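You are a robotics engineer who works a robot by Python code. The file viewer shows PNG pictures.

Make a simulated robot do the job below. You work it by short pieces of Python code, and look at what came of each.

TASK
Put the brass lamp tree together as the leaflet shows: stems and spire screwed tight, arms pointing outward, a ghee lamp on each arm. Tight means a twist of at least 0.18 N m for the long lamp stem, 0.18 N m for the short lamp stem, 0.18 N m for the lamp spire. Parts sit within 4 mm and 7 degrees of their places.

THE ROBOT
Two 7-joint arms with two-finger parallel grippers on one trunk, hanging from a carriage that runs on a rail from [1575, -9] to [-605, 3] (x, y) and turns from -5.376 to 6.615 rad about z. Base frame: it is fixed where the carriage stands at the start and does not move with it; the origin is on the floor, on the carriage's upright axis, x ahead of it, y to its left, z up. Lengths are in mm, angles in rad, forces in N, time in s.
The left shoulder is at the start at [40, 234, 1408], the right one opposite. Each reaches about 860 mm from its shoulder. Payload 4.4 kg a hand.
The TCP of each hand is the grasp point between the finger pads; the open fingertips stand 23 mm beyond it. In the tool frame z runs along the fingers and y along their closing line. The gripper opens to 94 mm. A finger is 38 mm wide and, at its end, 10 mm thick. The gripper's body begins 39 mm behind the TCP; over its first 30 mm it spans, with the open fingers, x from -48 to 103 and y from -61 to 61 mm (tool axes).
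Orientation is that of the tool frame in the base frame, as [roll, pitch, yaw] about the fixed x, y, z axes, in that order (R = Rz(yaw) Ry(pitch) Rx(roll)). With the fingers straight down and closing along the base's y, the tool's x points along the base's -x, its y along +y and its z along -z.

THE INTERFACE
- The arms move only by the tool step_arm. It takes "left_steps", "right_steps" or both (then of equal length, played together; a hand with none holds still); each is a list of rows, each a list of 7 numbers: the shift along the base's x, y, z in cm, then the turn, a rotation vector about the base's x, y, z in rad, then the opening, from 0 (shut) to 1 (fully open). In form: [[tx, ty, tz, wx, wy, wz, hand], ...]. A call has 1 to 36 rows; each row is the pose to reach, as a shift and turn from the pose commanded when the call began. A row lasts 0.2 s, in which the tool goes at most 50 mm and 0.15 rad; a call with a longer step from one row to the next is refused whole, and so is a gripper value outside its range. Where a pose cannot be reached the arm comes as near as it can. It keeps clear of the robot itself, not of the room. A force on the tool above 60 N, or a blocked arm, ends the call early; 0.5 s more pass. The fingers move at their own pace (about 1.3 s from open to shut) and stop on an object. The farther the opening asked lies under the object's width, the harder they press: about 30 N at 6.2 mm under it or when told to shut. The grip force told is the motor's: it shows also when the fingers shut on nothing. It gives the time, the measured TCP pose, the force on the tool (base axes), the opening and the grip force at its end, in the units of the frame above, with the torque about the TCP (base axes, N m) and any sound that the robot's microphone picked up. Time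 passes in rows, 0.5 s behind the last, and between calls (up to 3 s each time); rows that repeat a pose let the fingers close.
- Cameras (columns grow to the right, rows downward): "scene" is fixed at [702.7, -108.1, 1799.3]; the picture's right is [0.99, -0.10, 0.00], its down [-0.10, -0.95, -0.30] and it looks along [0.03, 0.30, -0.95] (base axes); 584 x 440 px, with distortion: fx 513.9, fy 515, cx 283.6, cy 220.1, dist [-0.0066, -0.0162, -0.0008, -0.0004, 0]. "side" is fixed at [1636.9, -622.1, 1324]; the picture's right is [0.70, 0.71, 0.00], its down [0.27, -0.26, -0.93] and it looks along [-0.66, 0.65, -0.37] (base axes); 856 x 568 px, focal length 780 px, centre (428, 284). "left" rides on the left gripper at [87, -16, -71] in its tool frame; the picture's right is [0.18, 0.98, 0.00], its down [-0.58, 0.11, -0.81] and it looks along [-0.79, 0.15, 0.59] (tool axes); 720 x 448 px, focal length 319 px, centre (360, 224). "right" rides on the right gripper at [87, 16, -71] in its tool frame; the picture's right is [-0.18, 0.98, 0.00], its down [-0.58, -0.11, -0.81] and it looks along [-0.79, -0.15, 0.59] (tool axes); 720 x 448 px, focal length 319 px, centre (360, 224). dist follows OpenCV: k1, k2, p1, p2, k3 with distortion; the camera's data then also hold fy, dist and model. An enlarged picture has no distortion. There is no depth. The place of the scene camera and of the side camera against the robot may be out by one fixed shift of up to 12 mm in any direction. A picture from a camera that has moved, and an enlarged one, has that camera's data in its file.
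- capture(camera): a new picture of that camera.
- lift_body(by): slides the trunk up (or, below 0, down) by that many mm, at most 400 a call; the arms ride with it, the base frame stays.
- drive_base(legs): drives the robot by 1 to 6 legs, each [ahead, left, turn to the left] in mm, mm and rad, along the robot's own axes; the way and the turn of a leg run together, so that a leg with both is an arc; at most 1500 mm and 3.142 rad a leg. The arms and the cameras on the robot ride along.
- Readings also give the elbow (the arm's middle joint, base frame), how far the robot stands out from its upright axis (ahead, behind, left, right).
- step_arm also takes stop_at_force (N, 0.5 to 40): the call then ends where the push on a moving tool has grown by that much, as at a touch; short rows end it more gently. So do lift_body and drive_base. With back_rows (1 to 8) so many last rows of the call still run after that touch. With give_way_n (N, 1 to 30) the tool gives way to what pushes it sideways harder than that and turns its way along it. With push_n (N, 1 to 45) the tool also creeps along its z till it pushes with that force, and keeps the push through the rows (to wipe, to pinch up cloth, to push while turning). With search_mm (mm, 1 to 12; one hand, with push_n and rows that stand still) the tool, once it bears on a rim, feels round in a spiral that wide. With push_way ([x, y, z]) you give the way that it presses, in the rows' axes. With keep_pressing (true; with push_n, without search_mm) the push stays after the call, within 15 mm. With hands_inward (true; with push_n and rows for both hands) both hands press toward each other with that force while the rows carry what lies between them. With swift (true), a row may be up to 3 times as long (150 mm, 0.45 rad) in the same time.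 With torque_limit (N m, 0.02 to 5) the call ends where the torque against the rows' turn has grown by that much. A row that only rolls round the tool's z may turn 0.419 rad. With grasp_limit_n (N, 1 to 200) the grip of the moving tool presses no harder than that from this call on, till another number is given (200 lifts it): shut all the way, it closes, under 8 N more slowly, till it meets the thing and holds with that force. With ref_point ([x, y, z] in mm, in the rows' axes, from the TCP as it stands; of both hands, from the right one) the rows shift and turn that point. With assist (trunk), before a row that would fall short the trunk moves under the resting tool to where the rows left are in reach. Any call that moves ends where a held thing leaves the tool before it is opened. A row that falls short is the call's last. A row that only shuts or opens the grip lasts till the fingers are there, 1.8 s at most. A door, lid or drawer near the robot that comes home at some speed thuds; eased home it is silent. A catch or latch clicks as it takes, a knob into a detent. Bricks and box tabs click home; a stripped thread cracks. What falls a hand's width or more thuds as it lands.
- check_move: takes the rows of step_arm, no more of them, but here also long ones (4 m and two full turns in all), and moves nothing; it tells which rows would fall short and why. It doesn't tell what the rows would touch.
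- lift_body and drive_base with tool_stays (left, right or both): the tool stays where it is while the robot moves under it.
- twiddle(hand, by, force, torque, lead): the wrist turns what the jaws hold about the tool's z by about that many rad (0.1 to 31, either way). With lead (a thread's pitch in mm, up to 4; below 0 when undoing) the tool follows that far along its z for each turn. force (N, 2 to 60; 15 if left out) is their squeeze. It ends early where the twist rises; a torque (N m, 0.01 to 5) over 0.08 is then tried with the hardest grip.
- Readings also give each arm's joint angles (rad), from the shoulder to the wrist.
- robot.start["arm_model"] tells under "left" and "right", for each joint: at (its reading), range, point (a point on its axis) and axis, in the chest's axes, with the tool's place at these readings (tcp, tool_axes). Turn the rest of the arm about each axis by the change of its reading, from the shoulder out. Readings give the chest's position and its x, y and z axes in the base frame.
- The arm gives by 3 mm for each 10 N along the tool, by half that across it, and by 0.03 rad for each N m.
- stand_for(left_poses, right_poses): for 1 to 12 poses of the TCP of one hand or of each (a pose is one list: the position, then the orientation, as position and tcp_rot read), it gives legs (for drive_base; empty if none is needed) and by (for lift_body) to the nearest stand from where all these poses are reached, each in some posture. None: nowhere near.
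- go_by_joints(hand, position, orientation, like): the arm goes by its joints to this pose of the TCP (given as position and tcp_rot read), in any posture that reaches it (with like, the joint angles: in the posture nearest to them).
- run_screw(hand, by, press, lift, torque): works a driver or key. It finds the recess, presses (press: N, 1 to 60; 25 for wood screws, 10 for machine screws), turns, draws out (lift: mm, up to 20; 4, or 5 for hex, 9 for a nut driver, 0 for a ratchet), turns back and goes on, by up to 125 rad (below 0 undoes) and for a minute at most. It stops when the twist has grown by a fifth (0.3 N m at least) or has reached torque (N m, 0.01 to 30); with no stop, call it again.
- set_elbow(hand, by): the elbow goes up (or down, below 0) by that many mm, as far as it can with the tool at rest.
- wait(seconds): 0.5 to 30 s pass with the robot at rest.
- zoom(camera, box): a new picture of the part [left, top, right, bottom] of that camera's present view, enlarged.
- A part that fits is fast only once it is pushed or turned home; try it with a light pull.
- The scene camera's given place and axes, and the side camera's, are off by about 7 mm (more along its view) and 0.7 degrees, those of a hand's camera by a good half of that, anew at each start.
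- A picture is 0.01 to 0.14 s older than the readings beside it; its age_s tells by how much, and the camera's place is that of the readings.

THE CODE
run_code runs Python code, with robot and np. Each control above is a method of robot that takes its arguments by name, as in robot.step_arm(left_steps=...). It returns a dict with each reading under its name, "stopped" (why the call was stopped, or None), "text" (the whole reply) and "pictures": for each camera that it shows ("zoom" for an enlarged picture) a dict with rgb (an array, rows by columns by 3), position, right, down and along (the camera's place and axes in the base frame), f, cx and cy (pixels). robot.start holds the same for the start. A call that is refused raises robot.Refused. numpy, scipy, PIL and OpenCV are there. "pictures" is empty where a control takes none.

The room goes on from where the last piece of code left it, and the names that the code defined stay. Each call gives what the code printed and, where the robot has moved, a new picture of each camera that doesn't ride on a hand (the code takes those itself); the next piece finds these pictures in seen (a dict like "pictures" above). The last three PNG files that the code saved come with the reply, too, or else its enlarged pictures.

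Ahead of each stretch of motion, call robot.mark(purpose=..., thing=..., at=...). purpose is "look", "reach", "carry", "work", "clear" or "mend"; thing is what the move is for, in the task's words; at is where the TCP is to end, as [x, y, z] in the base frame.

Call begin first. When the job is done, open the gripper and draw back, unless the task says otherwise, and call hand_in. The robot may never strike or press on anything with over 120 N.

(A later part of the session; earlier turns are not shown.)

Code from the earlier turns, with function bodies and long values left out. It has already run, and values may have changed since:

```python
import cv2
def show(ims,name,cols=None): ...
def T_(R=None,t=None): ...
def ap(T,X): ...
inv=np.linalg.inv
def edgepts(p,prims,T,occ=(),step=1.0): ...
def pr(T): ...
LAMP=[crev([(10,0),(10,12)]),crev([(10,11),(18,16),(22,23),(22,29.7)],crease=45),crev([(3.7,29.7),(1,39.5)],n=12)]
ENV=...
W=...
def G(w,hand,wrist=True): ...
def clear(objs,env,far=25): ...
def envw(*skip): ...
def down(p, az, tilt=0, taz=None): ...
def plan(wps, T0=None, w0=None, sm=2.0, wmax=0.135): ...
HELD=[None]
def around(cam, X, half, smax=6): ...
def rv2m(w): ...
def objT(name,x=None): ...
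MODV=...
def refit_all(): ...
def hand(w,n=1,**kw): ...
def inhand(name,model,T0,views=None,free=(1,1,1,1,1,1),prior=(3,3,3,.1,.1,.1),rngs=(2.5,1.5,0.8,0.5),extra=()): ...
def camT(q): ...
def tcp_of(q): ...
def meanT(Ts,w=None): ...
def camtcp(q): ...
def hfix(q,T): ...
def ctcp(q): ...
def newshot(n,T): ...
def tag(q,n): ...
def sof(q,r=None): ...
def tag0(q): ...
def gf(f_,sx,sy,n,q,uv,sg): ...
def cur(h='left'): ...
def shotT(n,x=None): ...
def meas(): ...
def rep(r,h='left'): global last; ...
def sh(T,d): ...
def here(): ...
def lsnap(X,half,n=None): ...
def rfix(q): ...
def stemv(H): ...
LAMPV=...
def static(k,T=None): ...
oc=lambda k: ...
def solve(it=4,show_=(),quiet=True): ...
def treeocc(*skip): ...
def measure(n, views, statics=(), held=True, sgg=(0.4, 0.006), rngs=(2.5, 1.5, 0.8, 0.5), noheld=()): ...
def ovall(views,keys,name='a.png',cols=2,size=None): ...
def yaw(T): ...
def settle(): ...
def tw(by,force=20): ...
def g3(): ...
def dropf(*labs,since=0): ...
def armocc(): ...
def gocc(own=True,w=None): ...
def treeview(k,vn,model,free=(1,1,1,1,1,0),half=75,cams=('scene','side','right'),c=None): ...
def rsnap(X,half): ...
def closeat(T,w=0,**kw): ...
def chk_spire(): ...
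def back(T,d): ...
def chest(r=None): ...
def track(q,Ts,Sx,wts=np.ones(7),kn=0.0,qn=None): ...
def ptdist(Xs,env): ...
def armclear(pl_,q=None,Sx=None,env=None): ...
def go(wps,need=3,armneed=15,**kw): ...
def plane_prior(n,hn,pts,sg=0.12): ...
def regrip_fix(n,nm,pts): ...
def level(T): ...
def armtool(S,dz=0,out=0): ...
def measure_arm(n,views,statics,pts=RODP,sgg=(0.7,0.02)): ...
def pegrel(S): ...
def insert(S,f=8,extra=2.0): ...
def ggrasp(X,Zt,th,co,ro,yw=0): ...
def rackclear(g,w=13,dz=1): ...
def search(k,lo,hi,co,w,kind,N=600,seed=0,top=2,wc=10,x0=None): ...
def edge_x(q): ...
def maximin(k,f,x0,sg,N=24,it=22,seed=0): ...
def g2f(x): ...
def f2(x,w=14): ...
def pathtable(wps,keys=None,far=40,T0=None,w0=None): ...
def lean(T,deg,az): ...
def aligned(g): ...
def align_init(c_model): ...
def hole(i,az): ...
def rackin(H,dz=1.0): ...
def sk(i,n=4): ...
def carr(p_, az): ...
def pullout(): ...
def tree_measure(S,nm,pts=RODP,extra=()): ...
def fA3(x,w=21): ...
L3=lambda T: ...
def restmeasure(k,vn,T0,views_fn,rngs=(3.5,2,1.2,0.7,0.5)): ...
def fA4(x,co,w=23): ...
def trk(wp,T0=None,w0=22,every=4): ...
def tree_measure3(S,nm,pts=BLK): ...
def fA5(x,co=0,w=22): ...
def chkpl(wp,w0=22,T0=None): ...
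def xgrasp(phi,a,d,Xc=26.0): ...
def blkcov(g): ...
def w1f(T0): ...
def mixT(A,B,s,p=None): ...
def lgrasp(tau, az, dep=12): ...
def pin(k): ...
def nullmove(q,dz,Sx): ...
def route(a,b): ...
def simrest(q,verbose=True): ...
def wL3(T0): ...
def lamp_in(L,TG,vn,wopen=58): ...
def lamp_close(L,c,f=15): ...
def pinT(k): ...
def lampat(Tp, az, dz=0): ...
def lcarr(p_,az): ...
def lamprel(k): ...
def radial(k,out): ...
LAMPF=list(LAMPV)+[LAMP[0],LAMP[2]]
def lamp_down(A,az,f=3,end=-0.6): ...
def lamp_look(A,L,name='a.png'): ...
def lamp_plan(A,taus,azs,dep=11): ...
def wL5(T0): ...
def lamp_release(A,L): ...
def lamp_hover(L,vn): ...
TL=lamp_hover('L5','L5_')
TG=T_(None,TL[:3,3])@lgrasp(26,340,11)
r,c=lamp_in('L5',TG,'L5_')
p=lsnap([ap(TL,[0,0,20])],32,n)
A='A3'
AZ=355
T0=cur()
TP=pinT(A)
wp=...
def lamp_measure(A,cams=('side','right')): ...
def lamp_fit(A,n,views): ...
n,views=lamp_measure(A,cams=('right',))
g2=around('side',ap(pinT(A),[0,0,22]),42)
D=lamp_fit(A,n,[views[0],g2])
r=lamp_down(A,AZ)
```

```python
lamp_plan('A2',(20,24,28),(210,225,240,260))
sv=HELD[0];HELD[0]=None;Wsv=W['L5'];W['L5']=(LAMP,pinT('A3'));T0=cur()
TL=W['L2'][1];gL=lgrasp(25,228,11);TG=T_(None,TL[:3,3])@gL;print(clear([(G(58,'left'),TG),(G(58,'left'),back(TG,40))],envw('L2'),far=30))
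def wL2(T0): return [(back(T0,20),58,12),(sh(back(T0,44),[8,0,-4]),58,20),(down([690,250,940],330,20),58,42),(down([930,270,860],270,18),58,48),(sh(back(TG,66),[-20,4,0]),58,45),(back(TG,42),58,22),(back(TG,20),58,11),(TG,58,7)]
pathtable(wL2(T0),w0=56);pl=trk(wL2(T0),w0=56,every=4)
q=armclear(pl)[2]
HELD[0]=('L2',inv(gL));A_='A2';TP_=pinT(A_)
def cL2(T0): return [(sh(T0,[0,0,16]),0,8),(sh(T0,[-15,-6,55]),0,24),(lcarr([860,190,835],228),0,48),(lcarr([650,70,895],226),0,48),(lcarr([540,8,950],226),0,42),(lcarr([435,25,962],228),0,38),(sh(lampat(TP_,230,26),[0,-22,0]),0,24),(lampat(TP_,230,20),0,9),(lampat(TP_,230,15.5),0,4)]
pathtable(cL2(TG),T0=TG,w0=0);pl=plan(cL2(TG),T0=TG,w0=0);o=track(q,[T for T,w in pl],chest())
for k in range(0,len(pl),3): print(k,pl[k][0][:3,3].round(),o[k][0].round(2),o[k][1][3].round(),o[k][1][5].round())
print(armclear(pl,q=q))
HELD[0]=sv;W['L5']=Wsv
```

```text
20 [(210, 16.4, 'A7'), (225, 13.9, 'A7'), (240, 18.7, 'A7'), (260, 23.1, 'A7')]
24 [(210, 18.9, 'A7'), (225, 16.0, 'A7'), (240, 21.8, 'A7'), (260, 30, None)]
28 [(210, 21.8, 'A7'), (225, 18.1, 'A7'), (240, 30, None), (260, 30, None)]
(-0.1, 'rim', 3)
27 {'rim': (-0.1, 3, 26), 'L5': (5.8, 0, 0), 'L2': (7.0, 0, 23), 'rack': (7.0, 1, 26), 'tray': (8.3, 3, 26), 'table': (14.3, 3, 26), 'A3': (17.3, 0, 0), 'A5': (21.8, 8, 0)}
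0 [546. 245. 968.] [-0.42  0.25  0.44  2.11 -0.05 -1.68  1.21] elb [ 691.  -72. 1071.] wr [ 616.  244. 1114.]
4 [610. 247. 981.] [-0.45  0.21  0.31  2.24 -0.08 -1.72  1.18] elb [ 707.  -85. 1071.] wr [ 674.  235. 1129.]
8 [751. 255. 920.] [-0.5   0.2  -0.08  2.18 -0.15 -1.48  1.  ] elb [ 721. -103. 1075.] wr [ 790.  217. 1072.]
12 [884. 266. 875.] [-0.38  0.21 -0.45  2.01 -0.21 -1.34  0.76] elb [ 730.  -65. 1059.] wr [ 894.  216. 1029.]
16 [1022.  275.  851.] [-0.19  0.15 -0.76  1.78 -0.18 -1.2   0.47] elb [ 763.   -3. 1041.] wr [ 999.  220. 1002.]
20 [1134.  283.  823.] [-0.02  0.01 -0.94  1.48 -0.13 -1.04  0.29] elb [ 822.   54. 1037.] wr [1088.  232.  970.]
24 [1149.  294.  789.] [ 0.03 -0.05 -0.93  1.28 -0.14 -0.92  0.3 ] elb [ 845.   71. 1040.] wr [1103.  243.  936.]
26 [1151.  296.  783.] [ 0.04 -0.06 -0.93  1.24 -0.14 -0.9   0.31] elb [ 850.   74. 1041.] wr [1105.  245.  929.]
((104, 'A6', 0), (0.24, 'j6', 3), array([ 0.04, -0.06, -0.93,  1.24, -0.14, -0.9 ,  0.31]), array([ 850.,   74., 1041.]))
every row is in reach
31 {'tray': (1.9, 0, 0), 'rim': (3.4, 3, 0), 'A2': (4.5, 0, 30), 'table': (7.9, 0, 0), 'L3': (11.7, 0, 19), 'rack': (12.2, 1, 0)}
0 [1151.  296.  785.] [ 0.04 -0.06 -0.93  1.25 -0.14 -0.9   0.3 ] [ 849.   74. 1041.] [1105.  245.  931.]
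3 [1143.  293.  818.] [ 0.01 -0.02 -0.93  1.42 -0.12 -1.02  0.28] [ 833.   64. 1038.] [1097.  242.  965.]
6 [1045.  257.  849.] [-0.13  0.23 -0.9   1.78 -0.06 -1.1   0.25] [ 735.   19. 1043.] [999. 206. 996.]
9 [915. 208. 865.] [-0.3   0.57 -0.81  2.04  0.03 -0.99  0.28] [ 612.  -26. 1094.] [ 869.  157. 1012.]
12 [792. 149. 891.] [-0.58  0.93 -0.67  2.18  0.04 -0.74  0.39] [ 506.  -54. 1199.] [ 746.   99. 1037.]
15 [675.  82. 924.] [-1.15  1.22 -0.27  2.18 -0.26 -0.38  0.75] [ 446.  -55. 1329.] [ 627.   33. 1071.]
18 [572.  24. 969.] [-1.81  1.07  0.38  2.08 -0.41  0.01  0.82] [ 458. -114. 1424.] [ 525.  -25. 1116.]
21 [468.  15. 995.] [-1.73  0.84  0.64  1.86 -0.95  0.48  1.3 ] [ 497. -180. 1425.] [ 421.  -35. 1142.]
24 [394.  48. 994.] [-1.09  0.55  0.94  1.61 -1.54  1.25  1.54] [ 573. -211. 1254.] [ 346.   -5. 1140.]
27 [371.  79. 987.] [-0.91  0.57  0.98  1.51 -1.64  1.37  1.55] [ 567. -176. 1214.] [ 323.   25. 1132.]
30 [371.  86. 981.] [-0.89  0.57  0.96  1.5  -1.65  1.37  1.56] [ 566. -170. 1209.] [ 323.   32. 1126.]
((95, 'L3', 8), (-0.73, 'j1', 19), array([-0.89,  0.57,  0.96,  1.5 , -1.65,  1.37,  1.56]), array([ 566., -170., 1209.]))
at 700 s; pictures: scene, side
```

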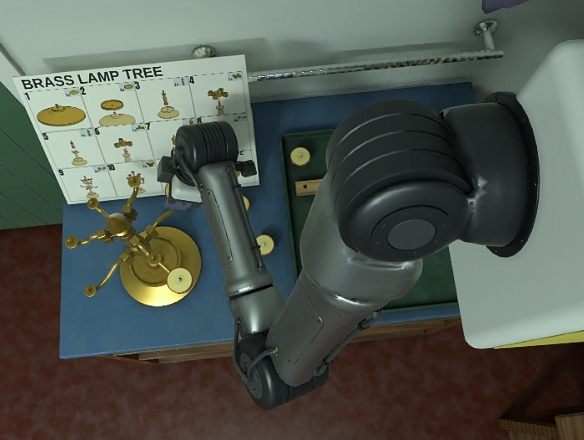

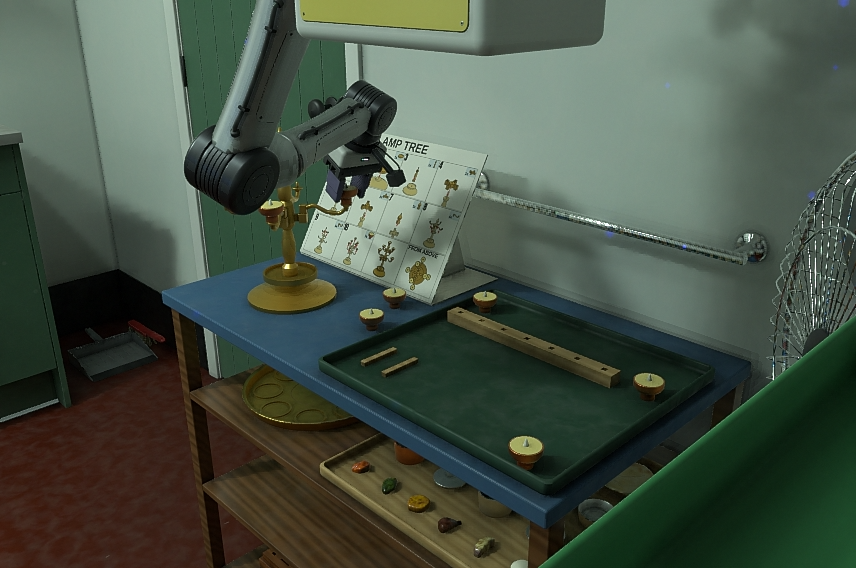

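```python
lamp_plan('A2',(20,25),(280,295,310,325))
sv=HELD[0];HELD[0]=None;Wsv=W['L5'];W['L5']=(LAMP,pinT('A3'));T0=cur()
TL=W['L2'][1]
for az in(180,190,200,210): TG=T_(None,TL[:3,3])@lgrasp(24,az,11);print(az,clear([(G(58,'left'),TG),(G(58,'left'),back(TG,40))],envw('L2'),far=30),clear([(G(58,'left'),TG)],{k:ENV[k] for k in('rim','rack')},far=30))
gL=lgrasp(24,195,11);TG=T_(None,TL[:3,3])@gL
def wL2(T0): return [(back(T0,20),58,12),(sh(back(T0,44),[8,0,-4]),58,20),(down([690,255,940],325,20),58,42),(down([930,285,860],250,14),58,48),(sh(back(TG,66),[-20,2,0]),58,45),(back(TG,42),58,22),(back(TG,20),58,11),(TG,58,7)]
pathtable(wL2(T0),w0=56);pl=trk(wL2(T0),w0=56,every=6)
q=armclear(pl)[2]
HELD[0]=('L2',inv(gL))
def cL2(T0,az=300): return [(sh(T0,[0,0,16]),0,8),(sh(T0,[-15,-2,55]),0,24),(lcarr([870,240,830],255),0,48),(lcarr([660,130,910],315),0,48),(lcarr([560,25,990],330),0,42),(lcarr([450,20,985],315),0,38),(sh(lampat(TP_,az,27),[10,-22,0]),0,24),(lampat(TP_,az,20),0,9),(lampat(TP_,az,15.5),0,4)]
pathtable(cL2(TG),T0=TG,w0=0);pl=plan(cL2(TG),T0=TG,w0=0);o=track(q,[T for T,w in pl],chest())
for k in range(0,len(pl),3): print(k,pl[k][0][:3,3].round(),o[k][0].round(2),o[k][1][3].round(),o[k][1][5].round())
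print(armclear(pl,q=q))
HELD[0]=sv;W['L5']=Wsv
```

```text
20 [(280, 20.5, 'A7'), (295, 14.3, 'A7'), (310, 22.7, 'A7'), (325, 10.9, 'A7')]
25 [(280, 24.2, 'A7'), (295, 18.0, 'A7'), (310, 18.3, 'A7'), (325, 12.6, 'A7')]
180 (8.5, 'tray', 3) (9.3, 'rim', 3)
190 (6.7, 'rim', 3) (6.7, 'rim', 3)
200 (4.5, 'rim', 3) (4.5, 'rim', 3)
210 (2.8, 'rim', 3) (2.8, 'rim', 3)
31 {'rim': (5.6, 3, 30), 'L5': (5.8, 0, 0), 'L2': (7.0, 0, 27), 'tray': (8.5, 3, 30), 'table': (14.5, 3, 30), 'A3': (17.3, 0, 0), 'rack': (17.5, 1, 30), 'A5': (21.8, 8, 0)}
0 [546. 245. 968.] [-0.42  0.25  0.44  2.11 -0.05 -1.68  1.21] elb [ 691.  -72. 1071.] wr [ 616.  244. 1114.]
6 [670. 253. 951.] [-0.5   0.22  0.14  2.23 -0.07 -1.58  1.08] elb [ 709. -100. 1077.] wr [ 720.  226. 1102.]
12 [832. 273. 893.] [-0.39  0.3  -0.35  2.08 -0.06 -1.39  0.68] elb [ 694.  -62. 1067.] wr [ 843.  228. 1048.]
18 [989. 288. 854.] [-0.1   0.28 -0.77  1.82  0.09 -1.25  0.17] elb [ 718.   32. 1046.] wr [ 956.  252. 1009.]
24 [1128.  294.  823.] [ 0.15  0.1  -1.04  1.46  0.3  -1.04 -0.3 ] elb [ 790.  115. 1043.] wr [1064.  277.  971.]
30 [1149.  299.  783.] [ 0.18  0.02 -1.05  1.23  0.3  -0.9  -0.33] elb [ 824.  123. 1046.] wr [1086.  282.  931.]
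30 [1149.  299.  783.] [ 0.18  0.02 -1.05  1.23  0.3  -0.9  -0.33] elb [ 824.  123. 1046.] wr [1086.  282.  931.]
((104, 'A6', 0), (0.24, 'j6', 3), array([ 0.18,  0.02, -1.05,  1.23,  0.3 , -0.9 , -0.33]), array([ 824.,  123., 1046.]))
every row is in reach
35 {'tray': (2.0, 0, 0), 'A2': (4.5, 0, 34), 'rim': (7.7, 3, 0), 'table': (8.0, 0, 0), 'rack': (19.2, 1, 0), 'L3': (22.5, 1, 21)}
0 [1149.  299.  785.] [ 0.18  0.02 -1.05  1.24  0.3  -0.91 -0.33] [ 823.  123. 1046.] [1086.  282.  933.]
3 [1141.  298.  820.] [ 0.16  0.07 -1.05  1.41  0.29 -1.03 -0.29] [ 803.  119. 1044.] [1077.  280.  968.]
6 [1055.  278.  847.] [-0.03  0.24 -0.91  1.73  0.14 -1.1  -0.03] [ 736.   55. 1042.] [999. 242. 995.]
9 [946. 253. 859.] [-0.28  0.37 -0.7   1.94 -0.02 -1.09  0.27] [ 681.  -28. 1063.] [ 910.  198. 1007.]
12 [844. 222. 877.] [-0.54  0.42 -0.44  2.1  -0.12 -1.07  0.55] [ 653. -104. 1099.] [ 835.  157. 1025.]
15 [760. 178. 910.] [-0.78  0.39 -0.18  2.25 -0.16 -1.1   0.81] [ 654. -175. 1143.] [ 779.  115. 1058.]
18 [676. 132. 943.] [-0.97  0.32  0.1   2.34 -0.09 -1.13  1.03] [ 667. -226. 1186.] [ 719.   82. 1091.]
21 [599.  59. 999.] [-1.2   0.19  0.47  2.44  0.16 -1.06  0.98] [ 703. -284. 1254.] [ 653.   21. 1147.]
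24 [ 504.   19. 1025.] [-1.14  0.06  0.89  2.3   0.65 -1.05  0.42] [ 740. -284. 1238.] [ 556.  -21. 1173.]
27 [ 424.   37. 1009.] [-0.95  0.17  1.06  2.02  0.9  -1.13 -0.07] [ 697. -241. 1188.] [ 462.  -15. 1157.]
30 [383.  71. 990.] [-0.88  0.31  1.03  1.84  1.   -1.12 -0.25] [ 648. -209. 1178.] [ 412.   13. 1139.]
33 [377.  85. 982.] [-0.85  0.34  1.01  1.8   0.98 -1.11 -0.24] [ 640. -197. 1172.] [ 405.   27. 1131.]
((111, 'L3', 8), (-0.07, 'j1', 22), array([-0.85,  0.34,  1.01,  1.8 ,  0.98, -1.11, -0.24]), array([ 640., -197., 1171.]))
at 703 s; pictures: scene, side
```

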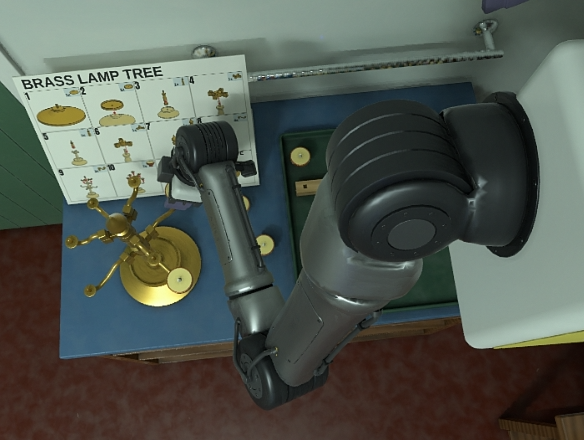

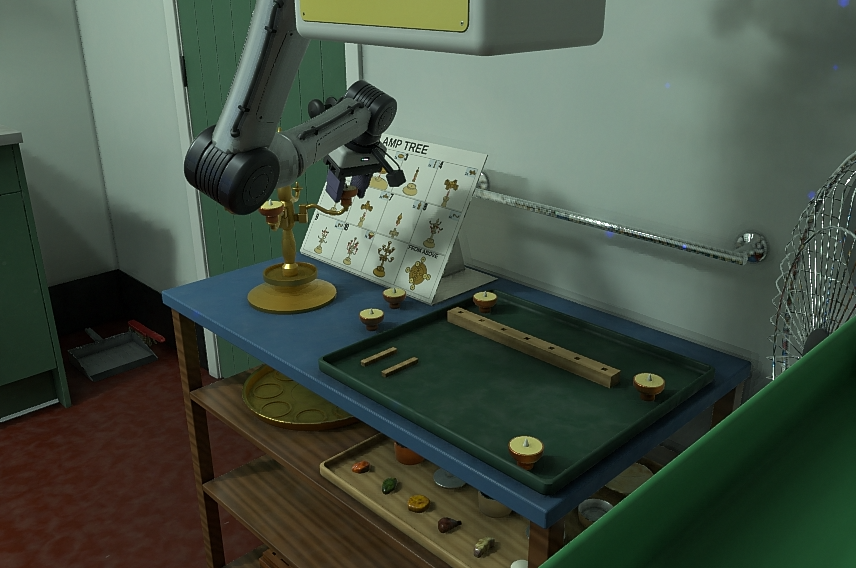

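```python
lamp_release('A3','L5')
gL=lgrasp(24,188,11);TG=T_(None,TL[:3,3])@gL
robot.mark(purpose='reach',thing='third ghee lamp',at=L3(TG))
r=go(wL2(cur()),armneed=50,need=4)
def lamp_check(L,vn):
    TL=W[L][1];n=here();p=lsnap([ap(TL,[0,0,20])],32,n)
    measure(n,[p],[(L,vn,LAMPV)],held=False,rngs=(3.5,2,1.2,0.7,0.5));TL=W[L][1];c=ap(inv(cur())@TL,[0,0,26.3]);print('bowl in tool',c);ovall([p],[L]);return c
c=lamp_check('L2','L2_')
```

```text
t 703.9 stop: None | pos [544.7 246.  964.7] F [ 0.9 -0.4 -0.8] M [ 0.01  0.   -0.01] w 56.3 gf 0.0 q [-0.42  0.24  0.44  2.09 -0.04 -1.66  1.21] elb [ 691.  -70. 1074.]
released: foot in pin frame [-0.61 -0.1   0.22] tilt 2.2
arm (104, 'A6', 0) (0.24, 'j6', 3) [ 0.21  0.03 -1.08  1.21  0.39 -0.91 -0.46] [ 821.  135. 1048.]
rows 32 clear grip (5.3, 'L5', 0, 0) held (99,)
t 711.5 stop: None | pos [1148.4  299.9  781.3] F [-0.5 -0.9 -0.2] M [ 0.03 -0.04  0.  ] w 58.2 gf 0.0 q [ 0.21  0.02 -1.08  1.2   0.4  -0.91 -0.47] elb [ 821.  134. 1051.]
   off [-0.63  0.93 -0.08] [-0.17  0.14 -0.03]
bad [('L2_left', 3.5)]
left [-1.52  4.8  -4.48] [-0.04 -0.35  0.03] sd [0.07 0.1  0.09] [0.03 0.03 0.02]
oL2_ ([1153.91, 300.04, 745.5], [0.0, -0.0, -0.0]) [0.11 0.15 0.14]
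l73 [ 0.22  0.32 -0.29] [0.38 0.25 0.2 ]
tcp ([1149.12, 299.97, 782.31], [-179.96, 23.94, -171.99])
bowl in tool [-0.08 -0.59 11.53]
at 711 s; pictures: scene, side, b.png, a.png
```

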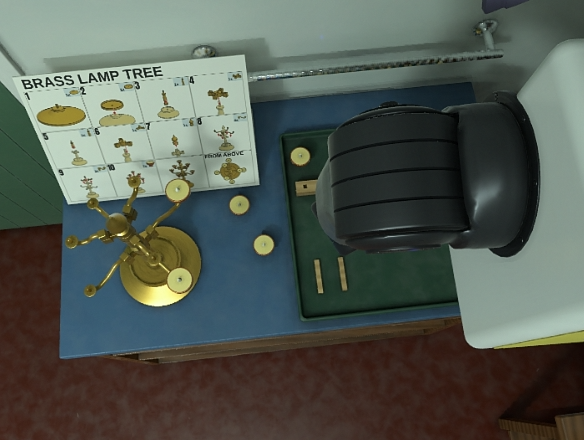

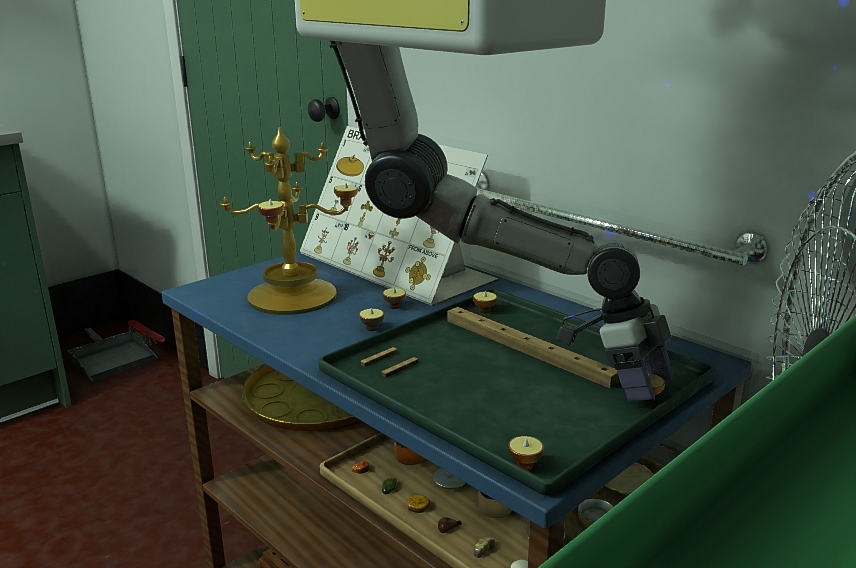

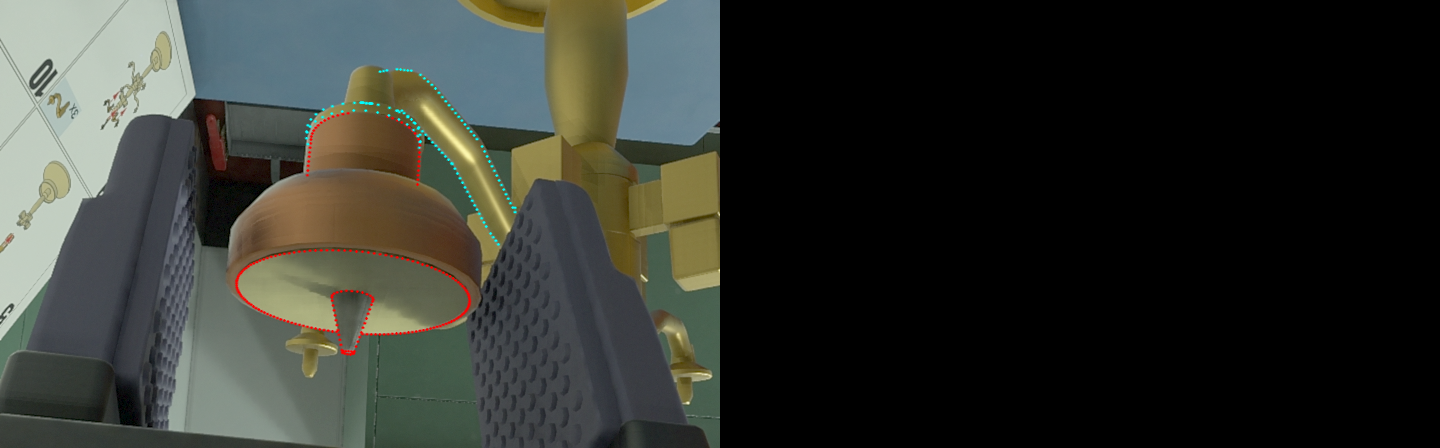

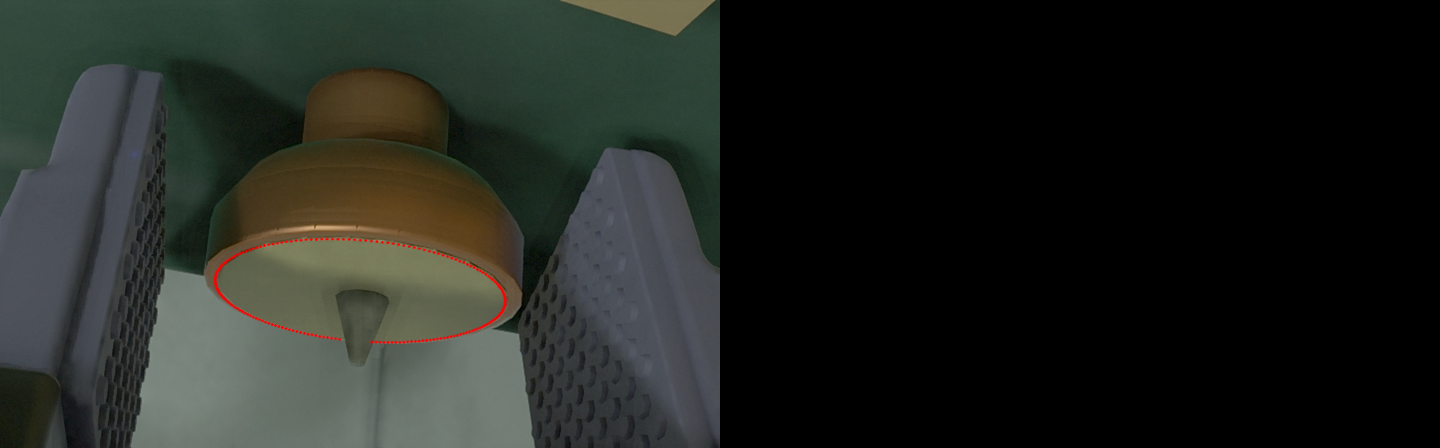

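```python
lamp_close('L2',c);MODV['L2']=LAMPF
n=here();p=lsnap([ap(W['L2'][1],[0,0,20])],32,n);ovall([p],['L2'])
A='A2';AZ=288;T0=cur();TP=pinT(A)
C={}
for nm,(a1,a2,a3,y2,z2) in {'a':(320,340,320,28,985),'b':(330,355,325,35,990),'c':(315,335,315,10,950)}.items():
    C[nm]=[(sh(T0,[0,0,16]),0,8),(sh(T0,[-15,-2,55]),0,24),(lcarr([870,240,830],258),0,49),(lcarr([660,130,910],a1),0,49),(lcarr([560,y2,z2],a2),0,44),(lcarr([455,y2-3,min(z2,980)],a3),0,40),(sh(lampat(TP,AZ,27),[10,-22,0]),0,26),(lampat(TP,AZ,20),0,10),(lampat(TP,AZ,15.5),0,4.5)]
    print(nm);pathtable(C[nm]);pl=trk(C[nm],w0=0,every=50)
print(clear([(G(56,'left'),lampat(TP,AZ,0)),(G(56,'left'),back(lampat(TP,AZ,0),30))],envw('L2','A2'),far=30))
```

```text
t 712.6 stop: None | pos [1148.4  299.9  781.2] F [-0.7  0.5 -0.6] M [ 0.01  0.01 -0.01] w 43.0 gf 13.1 q [ 0.21  0.02 -1.08  1.2   0.4  -0.91 -0.47] elb [ 821.  134. 1051.]
a
36 {'tray': (2.1, 0, 0), 'A2': (4.5, 0, 35), 'table': (8.1, 0, 0), 'rim': (8.4, 3, 0), 'rack': (21.2, 1, 0), 'L3': (21.9, 0, 22)}
0 [1149.  300.  784.] [ 0.21  0.03 -1.08  1.22  0.39 -0.92 -0.46] elb [ 822.  135. 1050.] wr [1084.  291.  932.]
35 [376.  85. 981.] [-0.87  0.38  1.    1.75  1.11 -1.11 -0.49] elb [ 628. -198. 1183.] wr [ 392.   21. 1129.]
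((110, 'L3', 8), (0.01, 'j1', 23), array([-0.87,  0.38,  1.  ,  1.75,  1.11, -1.11, -0.49]), array([ 628., -198., 1183.]))
every row is in reach
b
39 {'tray': (2.1, 0, 0), 'A2': (4.5, 0, 38), 'table': (8.1, 0, 0), 'rim': (8.4, 3, 0), 'rack': (21.2, 1, 0), 'L3': (22.7, 1, 24), 'A6': (24.7, 3, 26)}
0 [1149.  300.  784.] [ 0.21  0.03 -1.08  1.22  0.39 -0.92 -0.46] elb [ 822.  135. 1050.] wr [1084.  291.  932.]
38 [376.  85. 981.] [-0.87  0.38  1.    1.75  1.11 -1.11 -0.49] elb [ 628. -198. 1183.] wr [ 392.   21. 1129.]
((110, 'L3', 8), (0.06, 'j4', 24), array([-0.87,  0.38,  1.  ,  1.75,  1.11, -1.11, -0.49]), array([ 628., -198., 1183.]))
every row is in reach
c
35 {'tray': (2.1, 0, 0), 'A2': (4.5, 0, 34), 'table': (8.1, 0, 0), 'rim': (8.4, 3, 0), 'L3': (12.5, 3, 23), 'rack': (21.2, 1, 0)}
0 [1149.  300.  784.] [ 0.21  0.03 -1.08  1.22  0.39 -0.92 -0.46] elb [ 822.  135. 1050.] wr [1084.  291.  932.]
34 [376.  85. 981.] [-0.88  0.38  0.99  1.75  1.12 -1.1  -0.49] elb [ 627. -199. 1185.] wr [ 392.   21. 1129.]
((110, 'L3', 8), (-0.05, 'j1', 23), array([-0.88,  0.38,  0.99,  1.75,  1.12, -1.1 , -0.49]), array([ 627., -199., 1185.]))
every row is in reach
(20.6, 'A7', 8)
at 713 s; pictures: scene, side, a.png
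```

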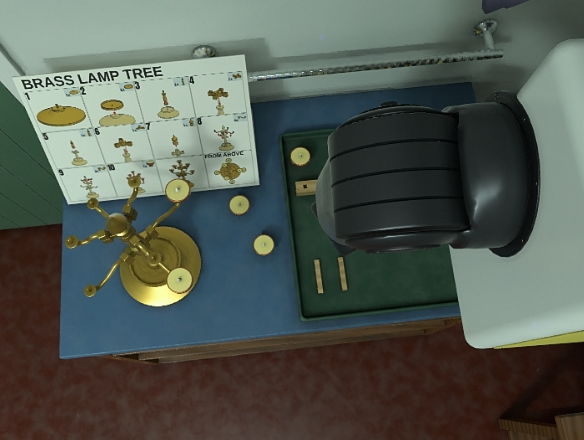

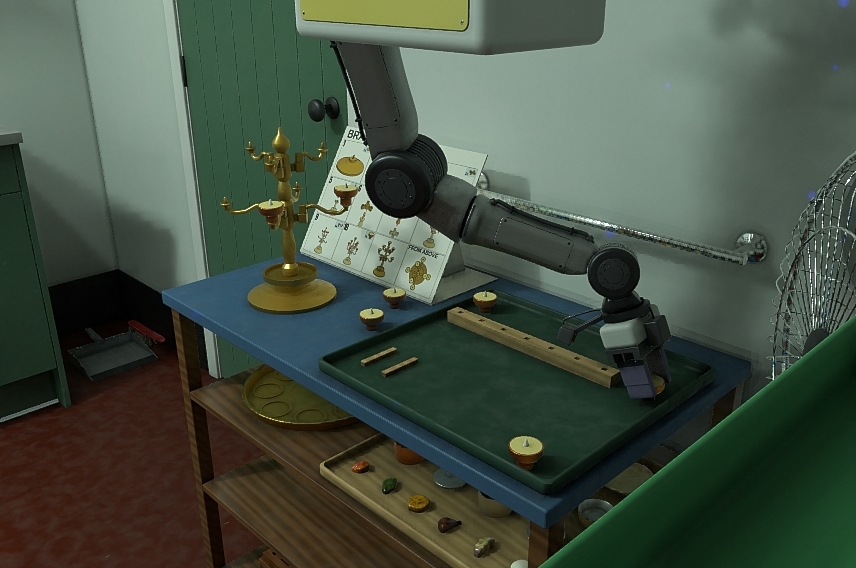

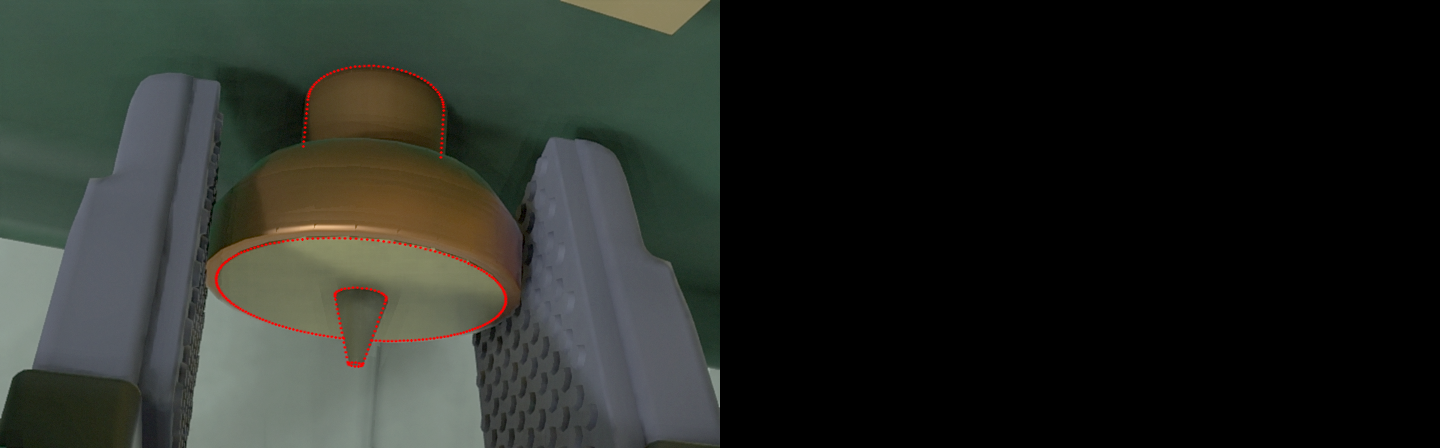

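```python
robot.mark(purpose='carry',thing='third ghee lamp onto a lower arm',at=L3(lampat(TP,AZ,0)))
r=go(C['a'],armneed=50)
n,views=lamp_measure(A,cams=('side','right'))
D=lamp_fit(A,n,views[:2]);ovall(views,['L2',A])
```

```text
arm (110, 'L3', 8) (0.01, 'j1', 23) [-0.87  0.38  1.    1.75  1.11 -1.11 -0.49] [ 628. -198. 1183.]
rows 36 clear grip (7.6, 'rim', 3, 0) held (4.5, 'A2', 0, 35)
t 720.2 stop: None | pos [377.7  84.9 979.1] F [-0.3 -0.2 -0.3] M [0.01 0.01 0.04] w 42.9 gf 14.8 q [-0.85  0.36  1.02  1.75  1.09 -1.13 -0.5 ] elb [ 634. -192. 1172.]
   off [ 1.63  0.54 -0.22] [ 0.08 -0.03  0.05]
bad [('L2l75side', 3.9), ('A2Fside', 3.7)]
left [-1.52  4.8  -4.49] [-0.04 -0.35  0.03] sd [0.07 0.1  0.09] [0.03 0.03 0.02]
oL2l75 ([376.4, 90.14, 943.02], [-1.46, -0.76, 100.03]) [0.31 0.26 0.18]
oA2F ([435.92, 145.47, 910.43], [1.09, 1.6, -136.76]) [0.18 0.16 0.21]
l75 [ 0.39  0.2  -0.53] [0.21 0.25 0.19]
tcp ([376.99, 85.27, 979.93], [-177.87, 23.8, -71.12])
in hand ([10.51, 0.31, 35.72], [176.96, -23.07, -171.28])
lamp foot in pin frame [-0.67  0.2  14.84] tilt [0.04 0.92]
at 720 s; pictures: scene, side, a.png
```

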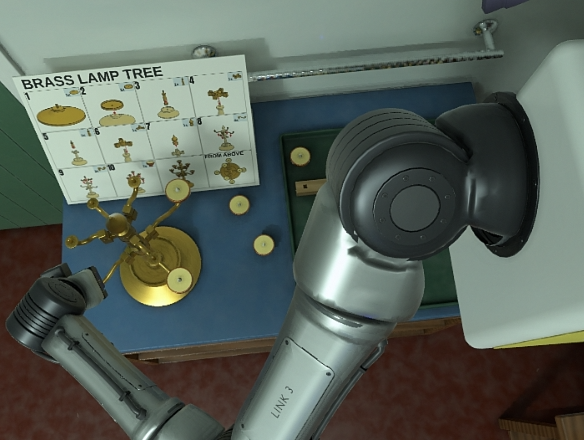

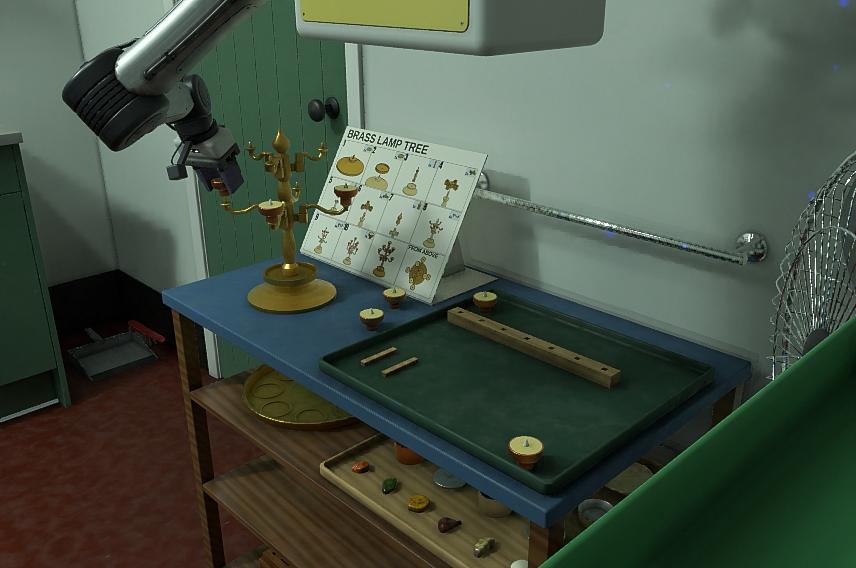

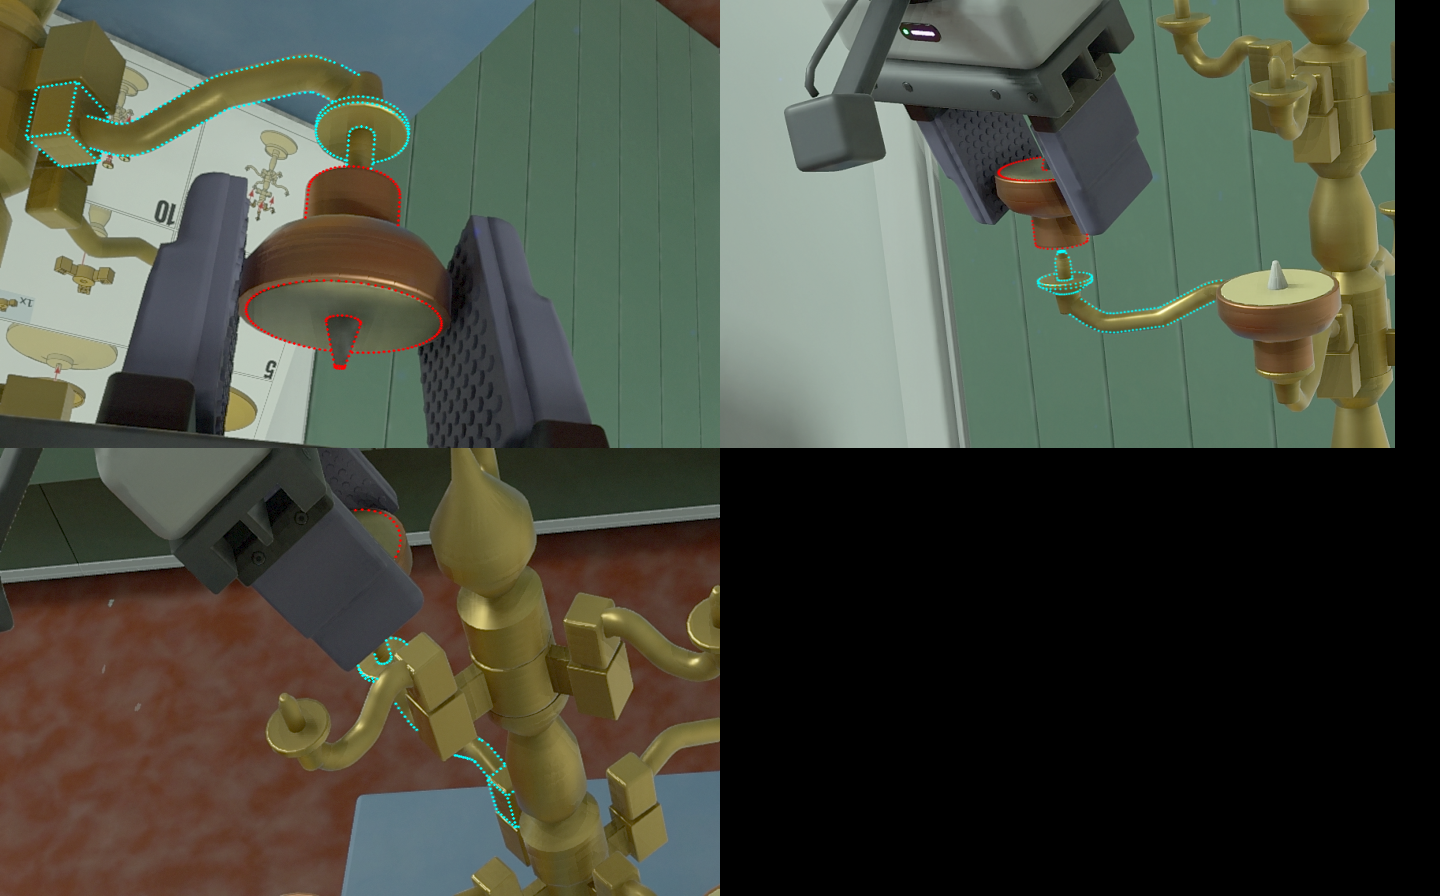

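```python
r=lamp_down(A,AZ);vs=lamp_look(A,'L2')
sv=HELD[0];Wsv=W['L2'];W['L2']=(LAMP,pinT('A2'))
lamp_plan('A1',(0,8,15),(190,205,220,235,250,265))
W['L2']=Wsv
```

```text
arm (130, 'A6', 11) (0.3, 'j1', 0) [-0.83  0.36  1.    1.72  1.09 -1.13 -0.52] [ 632. -189. 1169.]
rows 11 clear grip (99,) held (99,)
t 722.7 stop: None | pos [376.2  87.3 965.6] F [ 0.  -0.5 -0.1] M [-0.02  0.    0.01] w 42.9 gf 14.9 q [-0.83  0.36  0.99  1.71  1.09 -1.12 -0.52] elb [ 631. -190. 1171.]
   off [-0.65  0.35  1.13] [0.25 0.15 0.15]
lamp foot in pin frame [ 0.05 -0.26 -0.25] tilt [0.02 0.09]
0 [(190, 30, None), (205, 30, None), (220, 30, None), (235, 18.1, 'A7'), (250, 0.8, 'A7'), (265, -2.7, 'A7')]
8 [(190, 30, None), (205, 30, None), (220, 21.6, 'A7'), (235, 19.9, 'A7'), (250, -2.0, 'A7'), (265, -5.3, 'A7')]
15 [(190, 30, None), (205, 30, None), (220, 18.3, 'A7'), (235, 23.4, 'A7'), (250, -0.1, 'A7'), (265, -5.1, 'A7')]
at 723 s; pictures: scene, side, a.png
```

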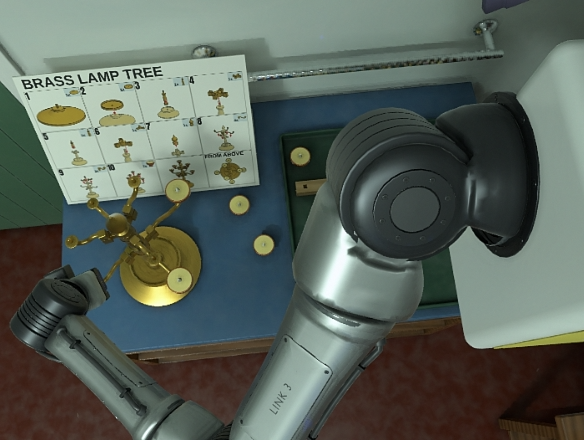

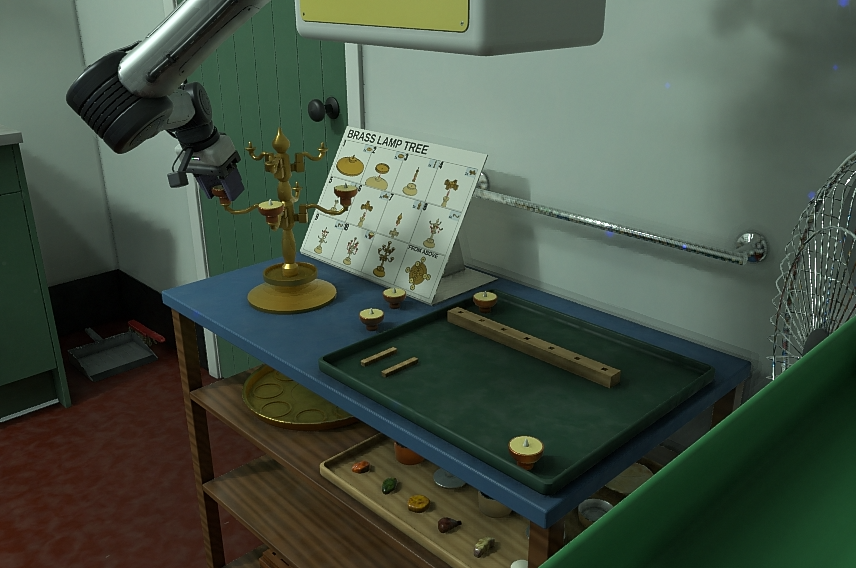

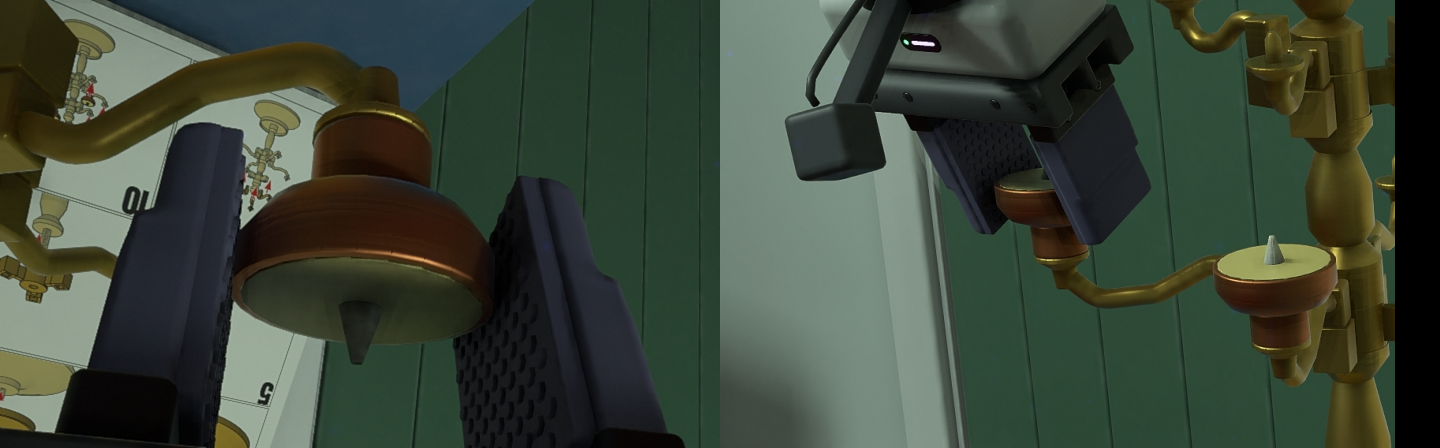

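```python
sv=HELD[0];HELD[0]=None;Wsv=W['L2'];W['L2']=(LAMP,pinT('A2'));T0=cur()
TL=W['L1'][1];print(pr(TL))
for az in(200,230,250,270): TG=T_(None,TL[:3,3])@lgrasp(6,az,11);print(az,clear([(G(58,'left'),TG),(G(58,'left'),back(TG,40))],envw('L1'),far=30),clear([(G(58,'left'),TG)],{k:ENV[k] for k in('rim','rack')},far=30))
gL=lgrasp(6,255,11);TG=T_(None,TL[:3,3])@gL
def wL1(T0): return [(back(T0,20),58,12),(sh(back(T0,46),[2,-6,0]),58,20),(down([470,25,1015],290,8),58,38),(down([590,20,1005],290,2),58,45),(down([740,75,900],282,2),58,48),(down([950,70,850],268,4),58,48),(sh(back(TG,66),[-25,4,0]),58,45),(back(TG,42),58,22),(back(TG,20),58,11),(TG,58,7)]
pathtable(wL1(T0),w0=56);pl=trk(wL1(T0),w0=56,every=3)
q=armclear(pl)[2]
HELD[0]=('L1',inv(gL));TP_=pinT('A1')
def cL1(T0,az=212): return [(sh(T0,[0,0,16]),0,8),(sh(T0,[-15,4,55]),0,24),(lcarr([860,170,835],250),0,49),(lcarr([670,250,935],240),0,49),(lcarr([560,300,1030],230),0,45),(lcarr([455,305,1040],220),0,42),(lcarr([388,262,1010],az),0,35),(lampat(TP_,az,36),0,24),(lampat(TP_,az,21),0,10),(lampat(TP_,az,15.5),0,4.5)]
pathtable(cL1(TG),T0=TG,w0=0);pl=plan(cL1(TG),T0=TG,w0=0);o=track(q,[T for T,w in pl],chest())
for k in list(range(0,len(pl),3))+[len(pl)-1]: print(k,pl[k][0][:3,3].round(),o[k][0].round(2),o[k][1][3].round(),o[k][1][5].round())
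print(armclear(pl,q=q),armclear(pl+[(lampat(TP_,212,0),0)],q=q)[0])
HELD[0]=sv;W['L2']=Wsv
```

```text
([1133.03, 43.23, 745.35], [0.0, 0.0, 0.0])
200 (-1.5, 'rim', 3) (-1.5, 'rim', 3)
230 (-2.2, 'rim', 3) (-2.2, 'rim', 3)
250 (-2.8, 'rim', 3) (-2.8, 'rim', 3)
270 (4.1, 'rim', 0) (4.1, 'rim', 0)
29 {'rim': (-2.8, 3, 28), 'L2': (6.0, 3, 0), 'L1': (7.0, 0, 25), 'tray': (13.3, 0, 28), 'A2': (17.4, 0, 0), 'table': (19.3, 0, 28)}
0 [377.  84. 968.] [-0.84  0.36  1.    1.72  1.09 -1.13 -0.51] elb [ 633. -191. 1171.] wr [ 391.   22. 1117.]
3 [ 388.   63. 1002.] [-0.92  0.33  1.07  1.83  1.12 -1.19 -0.48] elb [ 643. -214. 1189.] wr [ 402.    4. 1152.]
6 [ 485.   26. 1013.] [-0.96  0.15  1.03  2.15  0.88 -1.47 -0.3 ] elb [ 706. -242. 1186.] wr [ 492.    5. 1173.]
9 [613.  29. 988.] [-0.92 -0.11  0.82  2.38  0.57 -1.57 -0.25] elb [ 806. -241. 1166.] wr [ 615.   24. 1150.]
12 [726.  68. 912.] [-0.89 -0.22  0.41  2.3   0.19 -1.38 -0.19] elb [ 860. -225. 1156.] wr [ 727.   62. 1074.]
15 [861.  72. 871.] [-0.94 -0.23 -0.04  2.17 -0.17 -1.18  0.01] elb [ 874. -234. 1169.] wr [ 861.   63. 1033.]
18 [997.  61. 850.] [-0.89 -0.23 -0.4   1.96 -0.51 -1.11  0.24] elb [ 885. -222. 1160.] wr [ 995.   48. 1011.]
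21 [1112.   39.  841.] [-0.77 -0.24 -0.68  1.69 -0.71 -1.13  0.47] elb [ 900. -191. 1136.] wr [1108.   23. 1002.]
24 [1132.   40.  806.] [-0.63 -0.21 -0.77  1.52 -0.67 -1.13  0.63] elb [ 891. -154. 1105.] wr [1128.   23.  967.]
27 [1133.   42.  785.] [-0.56 -0.18 -0.8   1.44 -0.63 -1.11  0.7 ] elb [ 883. -135. 1091.] wr [1128.   26.  946.]
28 [1133.   42.  784.] [-0.55 -0.18 -0.81  1.43 -0.62 -1.11  0.71] elb [ 881. -132. 1089.] wr [1128.   26.  945.]
((133, 'A6', 0), (0.13, 'j4', 9), array([-0.55, -0.18, -0.81,  1.43, -0.62, -1.11,  0.71]), array([ 881., -132., 1089.]))
every row is in reach
30 {'rim': (-0.8, 3, 0), 'tray': (2.0, 0, 0), 'A1': (4.5, 0, 29), 'table': (8.0, 0, 0)}
0 [1133.   42.  786.] [-0.55 -0.17 -0.82  1.44 -0.62 -1.12  0.72] [ 879. -132. 1089.] [1128.   26.  947.]
3 [1124.   44.  820.] [-0.59 -0.14 -0.84  1.59 -0.61 -1.22  0.67] [ 868. -146. 1094.] [1120.   28.  981.]
6 [1025.   90.  851.] [-0.6   0.05 -0.74  1.91 -0.41 -1.33  0.48] [ 793. -149. 1089.] [1020.   74. 1012.]
9 [896. 152. 869.] [-0.56  0.31 -0.53  2.11 -0.08 -1.38  0.32] [ 695. -120. 1090.] [ 890.  136. 1030.]
12 [774. 205. 918.] [-0.54  0.6  -0.29  2.24  0.31 -1.42  0.18] [ 591.  -82. 1126.] [ 767.  190. 1080.]
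15 [658. 254. 984.] [-0.59  0.91  0.02  2.25  0.73 -1.36  0.  ] [ 501.  -46. 1203.] [ 649.  240. 1145.]
18 [ 561.  295. 1060.] [-0.75  1.11  0.41  2.14  1.11 -1.35 -0.32] [ 456.  -27. 1276.] [ 550.  282. 1221.]
21 [ 447.  296. 1072.] [-0.84  1.11  0.64  1.85  1.29 -1.35 -0.87] [ 453.  -36. 1292.] [ 434.  285. 1233.]
24 [ 384.  256. 1029.] [-0.87  1.07  0.63  1.63  1.33 -1.28 -1.24] [ 459.  -51. 1285.] [ 368.  249. 1190.]
27 [379. 249. 987.] [-0.79  1.06  0.49  1.53  1.33 -1.21 -1.3 ] [ 462.  -43. 1271.] [ 361.  243. 1148.]
29 [379. 249. 982.] [-0.78  1.06  0.47  1.52  1.33 -1.2  -1.3 ] [ 463.  -41. 1269.] [ 362.  243. 1143.]
((83, 'spire', 29), (0.23, 'j2', 0), array([-0.78,  1.06,  0.47,  1.52,  1.33, -1.2 , -1.3 ]), array([ 463.,  -41., 1269.])) (72, 'spire', 30)
at 723 s; pictures: scene, side
```

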